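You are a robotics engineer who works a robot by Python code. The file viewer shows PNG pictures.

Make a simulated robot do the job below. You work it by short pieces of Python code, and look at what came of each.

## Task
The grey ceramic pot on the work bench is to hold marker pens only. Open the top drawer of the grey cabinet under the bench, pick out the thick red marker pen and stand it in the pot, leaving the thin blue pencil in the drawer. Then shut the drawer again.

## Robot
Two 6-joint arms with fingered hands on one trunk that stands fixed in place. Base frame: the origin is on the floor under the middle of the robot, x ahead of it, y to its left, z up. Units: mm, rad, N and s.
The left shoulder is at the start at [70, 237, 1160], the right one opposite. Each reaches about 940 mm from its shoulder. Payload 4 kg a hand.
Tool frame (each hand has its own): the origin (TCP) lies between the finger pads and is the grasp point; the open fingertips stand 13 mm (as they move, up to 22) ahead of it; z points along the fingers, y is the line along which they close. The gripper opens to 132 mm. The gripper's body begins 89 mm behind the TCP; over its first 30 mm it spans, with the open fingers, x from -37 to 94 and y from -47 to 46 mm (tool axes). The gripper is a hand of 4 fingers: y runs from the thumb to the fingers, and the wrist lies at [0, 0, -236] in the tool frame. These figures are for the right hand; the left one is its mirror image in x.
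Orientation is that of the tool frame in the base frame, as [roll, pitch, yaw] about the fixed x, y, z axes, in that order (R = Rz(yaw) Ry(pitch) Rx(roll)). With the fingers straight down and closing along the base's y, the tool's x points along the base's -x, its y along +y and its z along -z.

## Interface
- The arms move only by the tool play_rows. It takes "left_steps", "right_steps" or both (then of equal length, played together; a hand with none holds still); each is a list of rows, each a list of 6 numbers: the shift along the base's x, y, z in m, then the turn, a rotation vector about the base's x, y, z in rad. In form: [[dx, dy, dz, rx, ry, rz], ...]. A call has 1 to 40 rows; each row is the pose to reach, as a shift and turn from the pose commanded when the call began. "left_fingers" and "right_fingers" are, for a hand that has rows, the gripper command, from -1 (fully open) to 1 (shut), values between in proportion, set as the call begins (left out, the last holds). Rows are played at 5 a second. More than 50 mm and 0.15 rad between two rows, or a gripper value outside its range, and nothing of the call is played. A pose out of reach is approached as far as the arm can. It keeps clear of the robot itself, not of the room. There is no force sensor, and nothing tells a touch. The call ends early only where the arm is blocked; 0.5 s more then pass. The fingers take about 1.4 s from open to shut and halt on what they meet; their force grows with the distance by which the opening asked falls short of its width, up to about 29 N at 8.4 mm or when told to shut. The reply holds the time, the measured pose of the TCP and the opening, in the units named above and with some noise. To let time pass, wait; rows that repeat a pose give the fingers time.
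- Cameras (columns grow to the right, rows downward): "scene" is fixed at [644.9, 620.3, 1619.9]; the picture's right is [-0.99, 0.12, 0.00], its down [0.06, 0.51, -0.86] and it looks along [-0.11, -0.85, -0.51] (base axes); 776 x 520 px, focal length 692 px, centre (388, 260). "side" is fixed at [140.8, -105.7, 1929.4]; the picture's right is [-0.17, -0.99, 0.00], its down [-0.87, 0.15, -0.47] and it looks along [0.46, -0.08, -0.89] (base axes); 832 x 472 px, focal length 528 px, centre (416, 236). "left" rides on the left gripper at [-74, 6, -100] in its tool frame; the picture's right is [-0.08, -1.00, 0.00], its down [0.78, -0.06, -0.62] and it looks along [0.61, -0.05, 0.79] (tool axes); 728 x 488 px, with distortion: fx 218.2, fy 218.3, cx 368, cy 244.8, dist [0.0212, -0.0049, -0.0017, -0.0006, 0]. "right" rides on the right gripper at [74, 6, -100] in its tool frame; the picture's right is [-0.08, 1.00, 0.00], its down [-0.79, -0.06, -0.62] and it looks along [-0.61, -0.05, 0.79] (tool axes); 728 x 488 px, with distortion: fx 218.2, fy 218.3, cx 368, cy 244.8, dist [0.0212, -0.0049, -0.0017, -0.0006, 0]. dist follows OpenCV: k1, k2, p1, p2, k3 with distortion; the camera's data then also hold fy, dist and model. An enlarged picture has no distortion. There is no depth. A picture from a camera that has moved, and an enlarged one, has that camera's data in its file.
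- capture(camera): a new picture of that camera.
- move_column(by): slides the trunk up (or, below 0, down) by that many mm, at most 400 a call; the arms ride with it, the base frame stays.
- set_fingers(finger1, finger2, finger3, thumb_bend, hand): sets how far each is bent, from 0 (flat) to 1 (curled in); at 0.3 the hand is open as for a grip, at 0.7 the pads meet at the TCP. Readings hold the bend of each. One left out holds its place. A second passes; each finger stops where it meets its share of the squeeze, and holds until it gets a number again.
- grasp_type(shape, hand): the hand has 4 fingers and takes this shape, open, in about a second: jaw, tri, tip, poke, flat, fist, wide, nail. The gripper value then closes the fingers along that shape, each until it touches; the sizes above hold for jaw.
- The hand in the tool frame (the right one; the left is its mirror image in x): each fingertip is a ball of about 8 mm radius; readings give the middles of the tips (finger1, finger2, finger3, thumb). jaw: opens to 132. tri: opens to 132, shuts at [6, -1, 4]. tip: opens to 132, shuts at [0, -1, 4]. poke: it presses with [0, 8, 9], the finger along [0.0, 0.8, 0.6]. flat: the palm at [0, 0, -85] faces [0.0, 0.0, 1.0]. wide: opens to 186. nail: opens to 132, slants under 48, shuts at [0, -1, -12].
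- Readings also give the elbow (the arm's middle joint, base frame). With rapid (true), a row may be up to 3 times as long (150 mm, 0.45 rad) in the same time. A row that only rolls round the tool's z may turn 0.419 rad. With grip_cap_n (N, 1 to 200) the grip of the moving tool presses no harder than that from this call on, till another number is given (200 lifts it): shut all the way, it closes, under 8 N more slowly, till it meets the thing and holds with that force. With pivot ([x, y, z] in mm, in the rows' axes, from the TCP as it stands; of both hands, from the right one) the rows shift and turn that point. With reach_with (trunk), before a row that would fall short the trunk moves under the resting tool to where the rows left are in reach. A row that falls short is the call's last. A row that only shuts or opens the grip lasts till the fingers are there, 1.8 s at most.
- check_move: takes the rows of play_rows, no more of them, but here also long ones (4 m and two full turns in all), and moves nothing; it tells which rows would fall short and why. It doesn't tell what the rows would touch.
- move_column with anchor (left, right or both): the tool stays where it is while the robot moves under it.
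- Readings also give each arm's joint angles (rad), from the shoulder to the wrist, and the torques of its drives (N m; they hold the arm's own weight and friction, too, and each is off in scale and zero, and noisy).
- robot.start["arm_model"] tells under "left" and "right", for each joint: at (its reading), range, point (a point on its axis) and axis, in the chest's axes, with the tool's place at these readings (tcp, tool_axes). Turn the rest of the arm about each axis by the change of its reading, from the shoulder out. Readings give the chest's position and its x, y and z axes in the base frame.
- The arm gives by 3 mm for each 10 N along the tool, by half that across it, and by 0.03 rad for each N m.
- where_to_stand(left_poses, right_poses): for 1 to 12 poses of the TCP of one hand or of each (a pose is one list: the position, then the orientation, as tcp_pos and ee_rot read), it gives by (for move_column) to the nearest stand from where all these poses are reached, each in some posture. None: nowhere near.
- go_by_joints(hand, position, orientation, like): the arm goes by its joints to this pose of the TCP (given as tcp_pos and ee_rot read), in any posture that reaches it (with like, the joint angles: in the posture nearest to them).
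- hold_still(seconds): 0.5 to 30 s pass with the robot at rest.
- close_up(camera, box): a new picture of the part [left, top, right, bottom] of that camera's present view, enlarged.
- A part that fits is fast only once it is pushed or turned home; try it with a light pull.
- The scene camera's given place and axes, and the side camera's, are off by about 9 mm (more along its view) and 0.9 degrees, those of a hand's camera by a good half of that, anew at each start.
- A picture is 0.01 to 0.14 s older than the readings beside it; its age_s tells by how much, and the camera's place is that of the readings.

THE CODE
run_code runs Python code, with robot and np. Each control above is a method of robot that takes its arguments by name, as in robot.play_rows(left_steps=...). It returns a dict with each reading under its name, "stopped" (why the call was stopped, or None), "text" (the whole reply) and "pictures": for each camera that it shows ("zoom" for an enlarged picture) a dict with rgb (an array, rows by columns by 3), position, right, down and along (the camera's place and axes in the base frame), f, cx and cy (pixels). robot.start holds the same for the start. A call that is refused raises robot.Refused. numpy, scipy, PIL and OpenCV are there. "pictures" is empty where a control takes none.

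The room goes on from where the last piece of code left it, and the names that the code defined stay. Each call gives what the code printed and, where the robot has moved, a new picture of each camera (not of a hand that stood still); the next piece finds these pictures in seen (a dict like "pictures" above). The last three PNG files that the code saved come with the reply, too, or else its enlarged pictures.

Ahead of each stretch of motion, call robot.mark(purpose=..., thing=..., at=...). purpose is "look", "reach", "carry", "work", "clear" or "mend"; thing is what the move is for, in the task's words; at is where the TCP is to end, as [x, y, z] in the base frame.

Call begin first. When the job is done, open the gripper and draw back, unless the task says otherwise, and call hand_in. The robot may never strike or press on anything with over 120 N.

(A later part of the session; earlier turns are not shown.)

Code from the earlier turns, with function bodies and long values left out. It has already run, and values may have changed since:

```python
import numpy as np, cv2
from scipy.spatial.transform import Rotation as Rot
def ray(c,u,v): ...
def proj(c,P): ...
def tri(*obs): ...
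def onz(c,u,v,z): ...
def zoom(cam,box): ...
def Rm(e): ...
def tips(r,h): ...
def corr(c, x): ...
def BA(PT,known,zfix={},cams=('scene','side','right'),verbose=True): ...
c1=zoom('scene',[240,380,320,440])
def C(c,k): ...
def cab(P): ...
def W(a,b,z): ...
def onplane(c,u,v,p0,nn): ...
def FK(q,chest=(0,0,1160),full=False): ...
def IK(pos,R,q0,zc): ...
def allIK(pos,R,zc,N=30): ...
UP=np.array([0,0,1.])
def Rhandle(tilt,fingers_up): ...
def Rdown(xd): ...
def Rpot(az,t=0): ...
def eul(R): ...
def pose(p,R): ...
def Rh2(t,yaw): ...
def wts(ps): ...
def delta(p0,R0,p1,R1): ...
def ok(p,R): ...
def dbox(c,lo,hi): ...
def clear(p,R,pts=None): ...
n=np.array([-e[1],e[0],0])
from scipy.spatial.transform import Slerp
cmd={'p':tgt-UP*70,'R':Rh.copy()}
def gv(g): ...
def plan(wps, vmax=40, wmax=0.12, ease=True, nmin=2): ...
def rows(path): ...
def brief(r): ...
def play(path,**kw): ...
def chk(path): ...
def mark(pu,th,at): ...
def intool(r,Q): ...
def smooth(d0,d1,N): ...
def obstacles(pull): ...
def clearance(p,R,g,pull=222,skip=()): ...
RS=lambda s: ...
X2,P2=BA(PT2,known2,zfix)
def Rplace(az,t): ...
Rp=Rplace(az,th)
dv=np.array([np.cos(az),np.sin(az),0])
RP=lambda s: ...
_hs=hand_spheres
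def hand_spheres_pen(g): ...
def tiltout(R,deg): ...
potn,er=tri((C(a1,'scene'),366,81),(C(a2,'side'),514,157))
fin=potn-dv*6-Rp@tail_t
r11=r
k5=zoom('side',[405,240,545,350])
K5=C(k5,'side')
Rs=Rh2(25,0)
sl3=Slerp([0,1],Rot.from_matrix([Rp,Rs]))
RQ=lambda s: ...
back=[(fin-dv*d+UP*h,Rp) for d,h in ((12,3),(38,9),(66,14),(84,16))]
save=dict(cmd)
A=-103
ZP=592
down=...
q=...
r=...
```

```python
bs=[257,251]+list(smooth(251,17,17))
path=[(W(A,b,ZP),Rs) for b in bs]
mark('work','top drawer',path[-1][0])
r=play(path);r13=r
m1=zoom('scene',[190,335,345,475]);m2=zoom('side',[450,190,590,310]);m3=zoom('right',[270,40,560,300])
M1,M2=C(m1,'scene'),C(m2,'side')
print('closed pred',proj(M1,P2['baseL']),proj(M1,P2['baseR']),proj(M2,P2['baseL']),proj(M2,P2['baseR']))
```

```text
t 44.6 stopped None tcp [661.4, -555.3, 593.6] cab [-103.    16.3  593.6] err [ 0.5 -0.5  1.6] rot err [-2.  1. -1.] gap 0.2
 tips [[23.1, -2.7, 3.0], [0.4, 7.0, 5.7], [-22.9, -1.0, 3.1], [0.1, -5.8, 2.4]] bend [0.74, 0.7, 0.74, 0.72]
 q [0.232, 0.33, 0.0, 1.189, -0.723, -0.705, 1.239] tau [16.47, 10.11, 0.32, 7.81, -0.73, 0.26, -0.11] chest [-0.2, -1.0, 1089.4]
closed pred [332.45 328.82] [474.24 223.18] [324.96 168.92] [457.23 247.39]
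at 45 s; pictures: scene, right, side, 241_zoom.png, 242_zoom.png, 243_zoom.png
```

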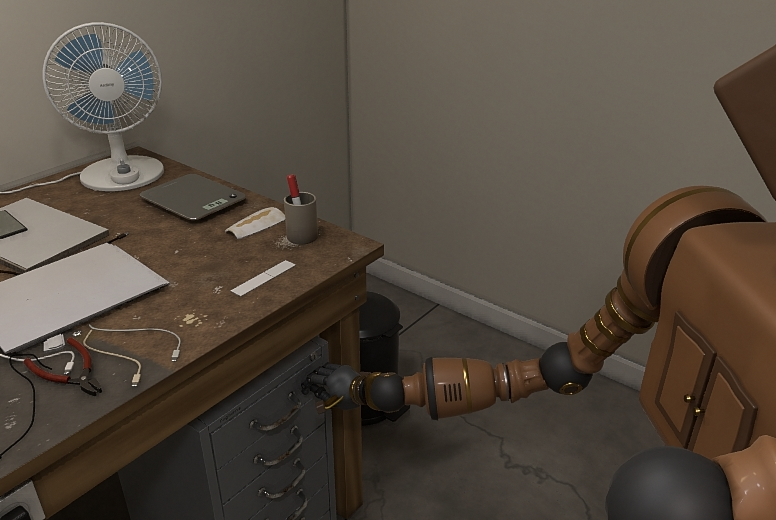

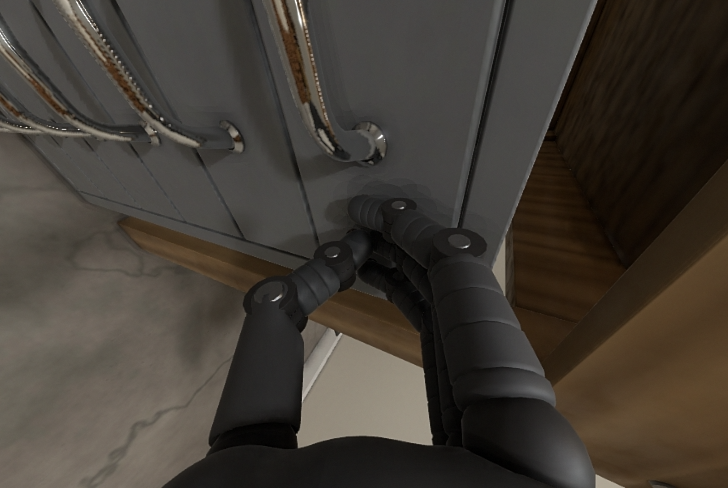

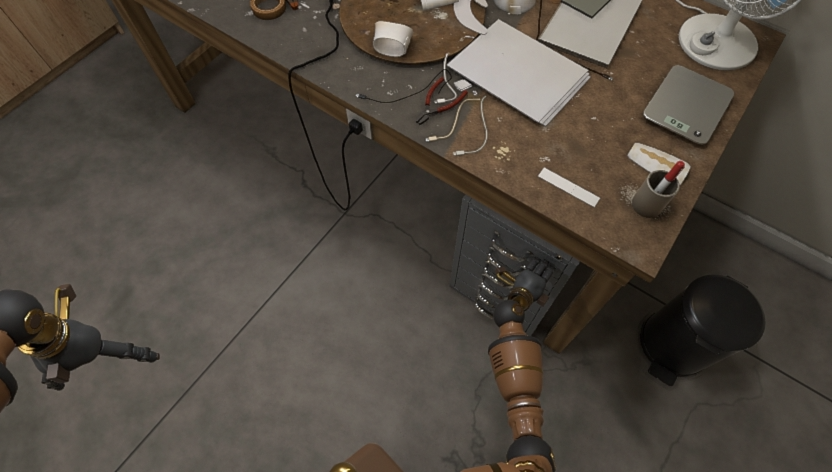

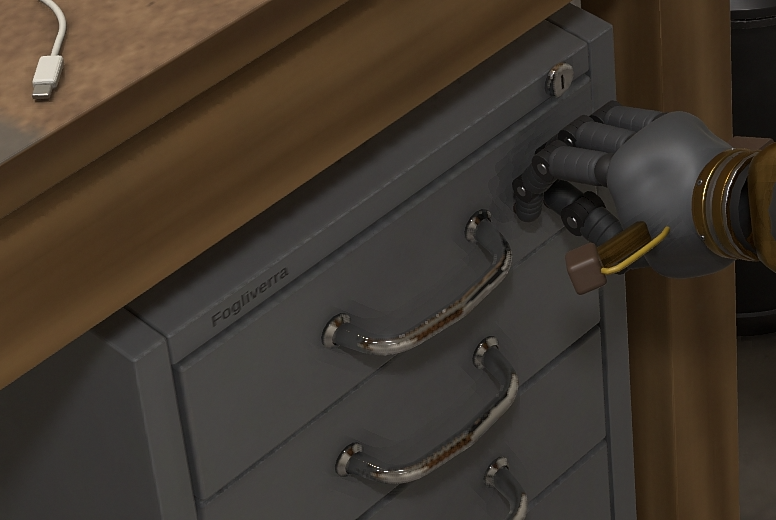

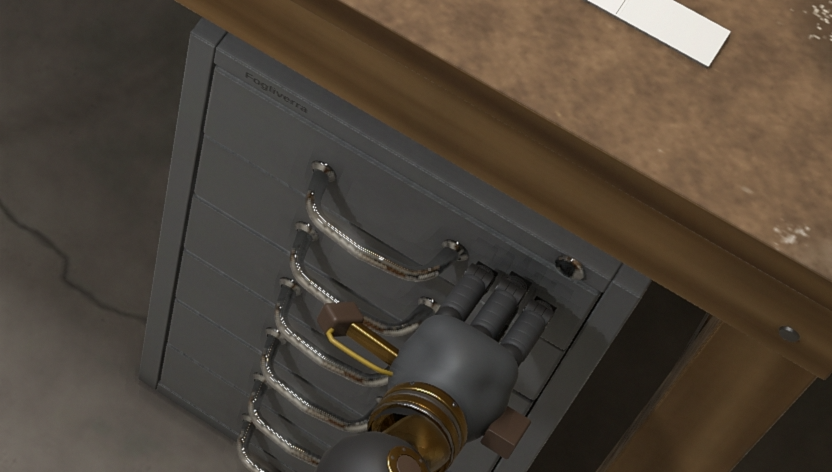

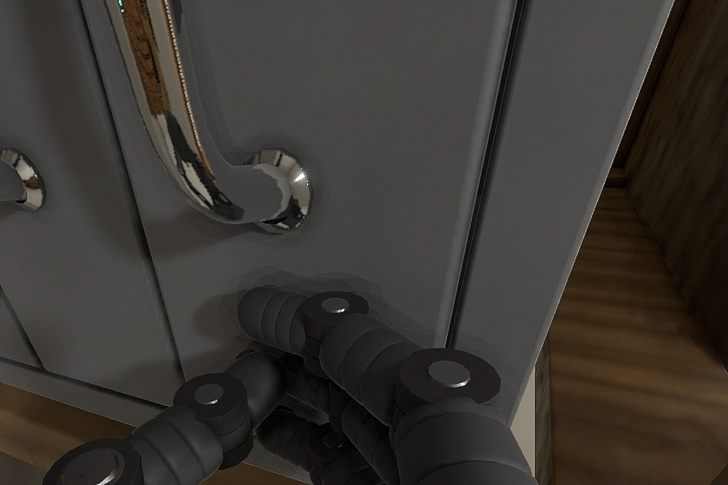

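```python
def shift():
    z=zoom('scene',[240,380,320,440])
    a=cv2.cvtColor(c1['rgb'],cv2.COLOR_RGB2GRAY);b=cv2.cvtColor(z['rgb'],cv2.COLOR_RGB2GRAY)
    t=a[325:440,105:300];res=cv2.matchTemplate(b,t,cv2.TM_CCOEFF_NORMED);_,mx,_,loc=cv2.minMaxLoc(res)
    d=np.array(loc)-[105,325];per=proj(C(c1,'scene'),P2['baseL']+n)-proj(C(c1,'scene'),P2['baseL'])
    return round(float(d@per/(per@per)),1),d,round(mx,2)
o=shift();print('open by mm',o)
bt=17-o[0]-2.5
mark('work','top drawer',W(A,bt,ZP))
r=play([(W(A,(17+bt)/2,ZP),Rs),(W(A,bt,ZP),Rs)])
print('open by mm',shift())
```

```text
open by mm (1.9, array([5, 4]), 0.92)
t 46.4 stopped None tcp [662.7, -559.2, 592.9] cab [-104.8   12.6  592.9] err [-1.3 -1.3  0.9] rot err [-2.  1. -1.] gap 0.2
 tips [[23.1, -2.7, 3.0], [-0.1, 5.9, 5.6], [-22.9, -1.0, 3.1], [0.1, -5.8, 2.4]] bend [0.74, 0.7, 0.74, 0.72]
 q [0.241, 0.335, 0.0, 1.169, -0.721, -0.696, 1.244] tau [17.89, 10.61, 0.33, 7.7, -1.04, 0.33, -0.13] chest [-0.4, -0.9, 1088.9]
open by mm (0.0, array([0, 0]), 0.95)
at 46 s; pictures: scene, right, side, 245_zoom.png, 247_zoom.png
```

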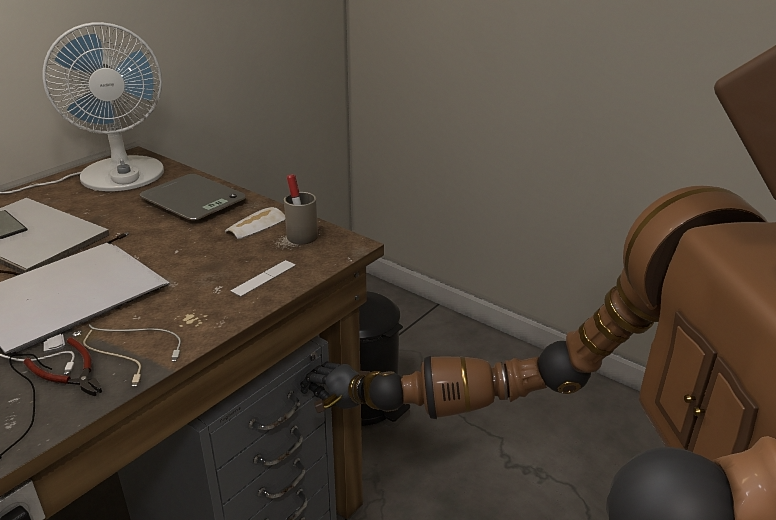

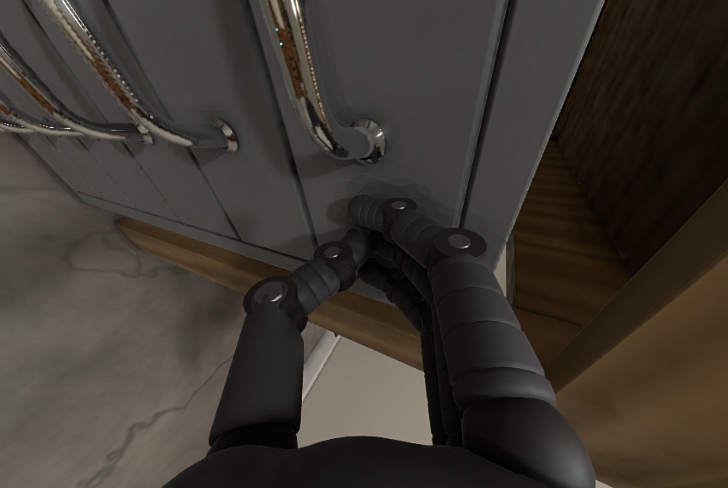

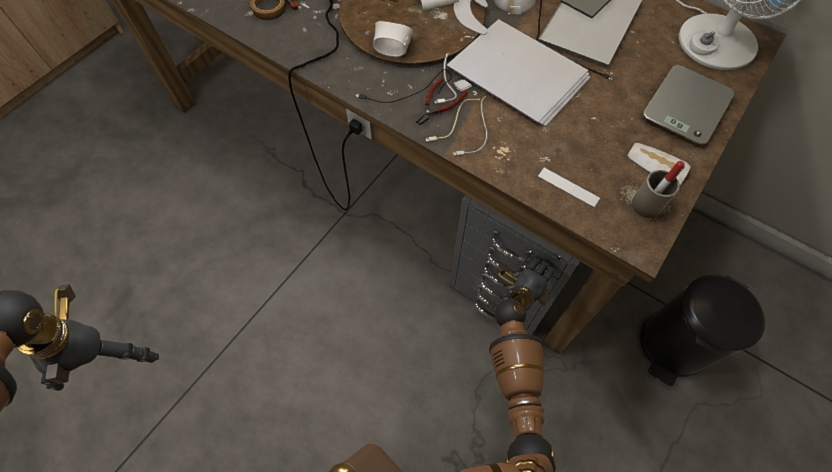

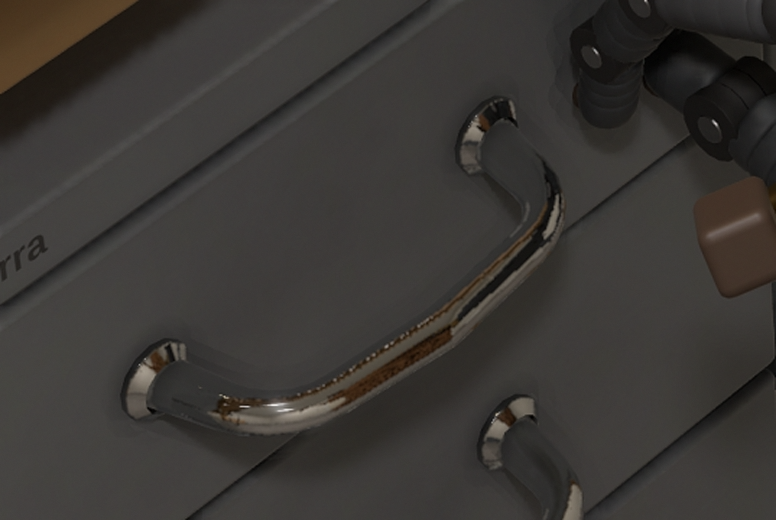

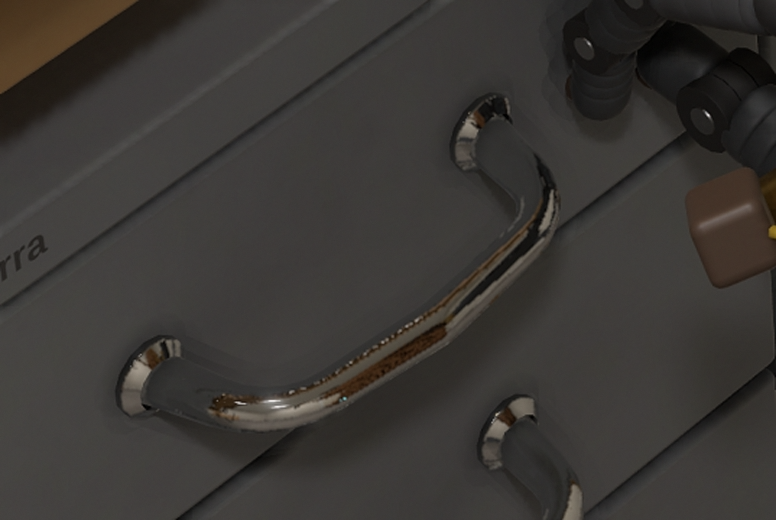

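```python
end=W(A-10,220,690)
mark('clear','top drawer',end)
r=play([(W(A,b,ZP+h),Rs) for b,h in ((22,2),(45,10))])
path=plan([(end,Rs)],vmax=35)
if chk(path): r=play(path,right_fingers=-1.0,grip_cap_n=200)
print('open by mm',shift())
n1=zoom('scene',[220,160,390,300]);n2=zoom('side',[610,130,720,230]);n3=zoom('scene',[180,320,380,520])
print('pot now',tri((C(n2,'side'),*proj(C(n2,'side'),potn)),(C(n1,'scene'),*proj(C(n1,'scene'),potn))),proj(C(n1,'scene'),potn),proj(C(n2,'side'),potn))
```

```text
t 48.1 stopped None tcp [639.8, -537.5, 601.3] cab [-105.8   44.1  601.3] err [-1.4 -2.6 -0.7] rot err [-2.  1. -1.] gap 0.2
 tips [[23.1, -2.7, 3.0], [-0.2, 7.2, 5.8], [-22.9, -1.0, 3.1], [0.1, -5.8, 2.4]] bend [0.74, 0.7, 0.74, 0.72]
 q [0.154, 0.319, 0.0, 1.325, -0.7, -0.77, 1.21] tau [15.48, 9.69, 0.41, 8.15, -0.94, 0.3, -0.06] chest [-0.3, -1.1, 1088.9]
every row is in reach
right fingertips at the last pose, as now bent (base frame): [[528.0, -403.0, 687.0], [517.0, -424.0, 694.0], [496.0, -436.0, 688.0], [510.0, -417.0, 684.0]]
t 50.3 stopped None tcp [509.7, -417.1, 688.2] cab [-113.2  221.2  688.2] err [-1.   0.7 -1.8] rot err [-1.  2.  1.] gap 131.5
 tips [[23.6, 73.9, 5.6], [0.4, 73.4, 4.3], [-23.2, 73.3, 4.9], [-0.3, -75.0, 3.9]] bend [0.3, 0.3, 0.3, 0.3]
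 q [-0.229, 0.127, 0.0, 2.049, -0.759, -1.072, 0.977] tau [7.83, 2.36, 0.37, 8.27, -1.15, 0.59, -0.07] chest [0.8, -0.0, 1090.3]
open by mm (0.0, array([0, 0]), 0.98)
pot now (array([ 665.3, -749.1,  954.3]), [0.0, 0.0]) [369.81 144.17] [407.98 249.96]
at 50 s; pictures: scene, right, side, 253_zoom.png, 254_zoom.png, 255_zoom.png
```

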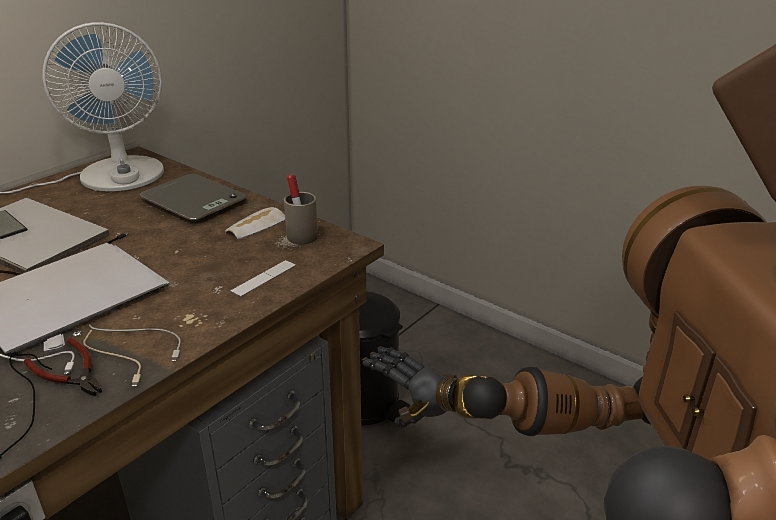

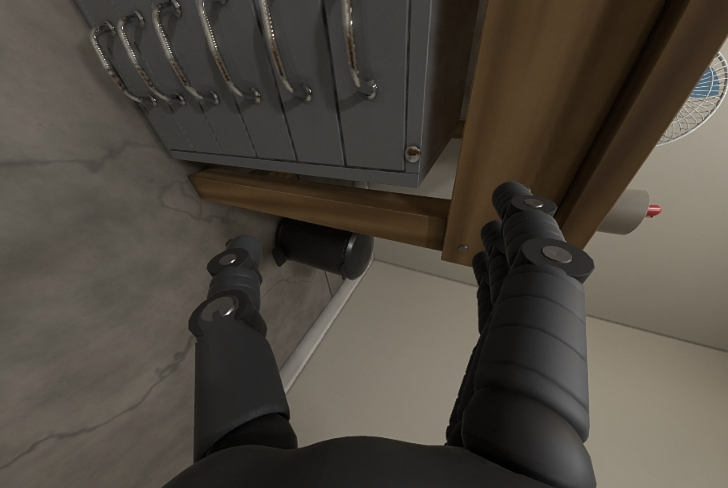

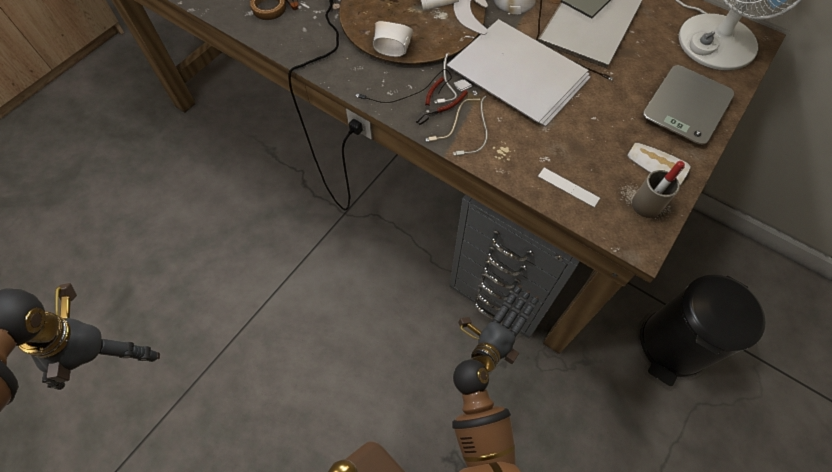

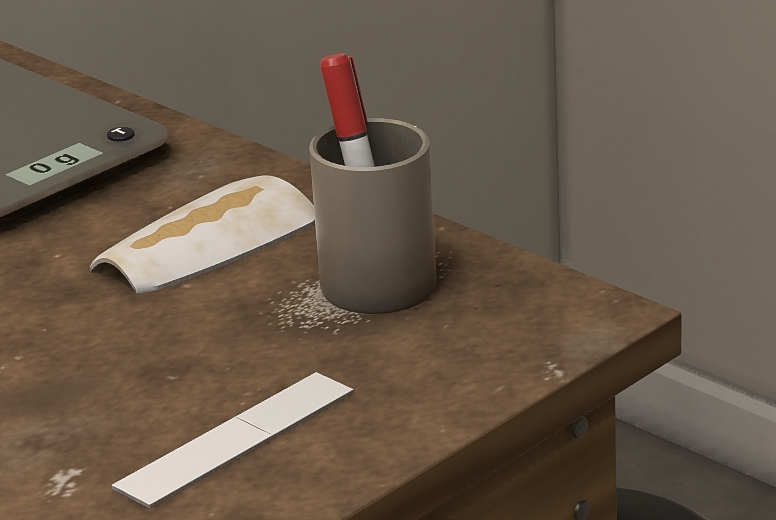

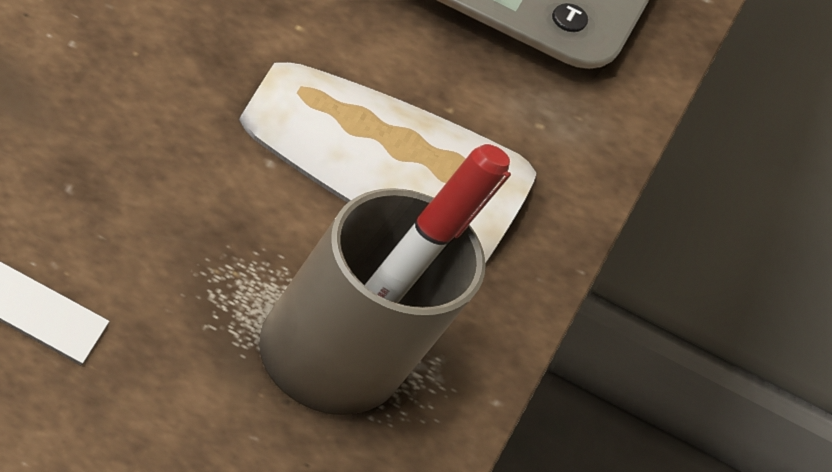

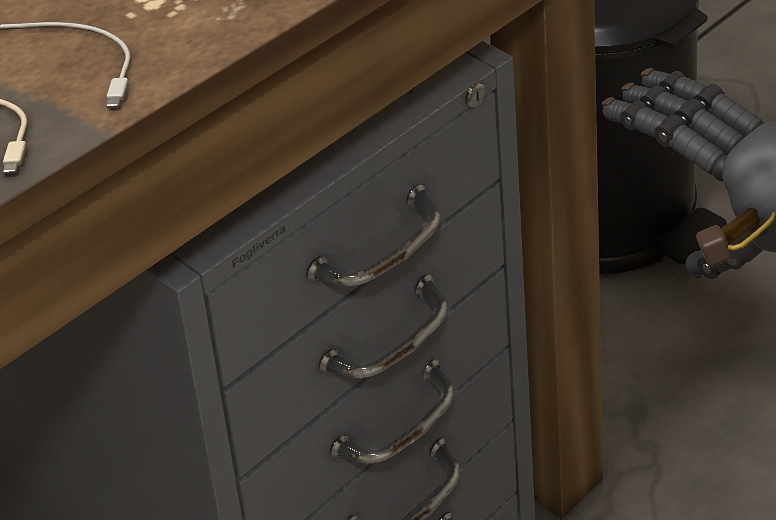

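Request:
hand_in()

```text
Handed in.
```

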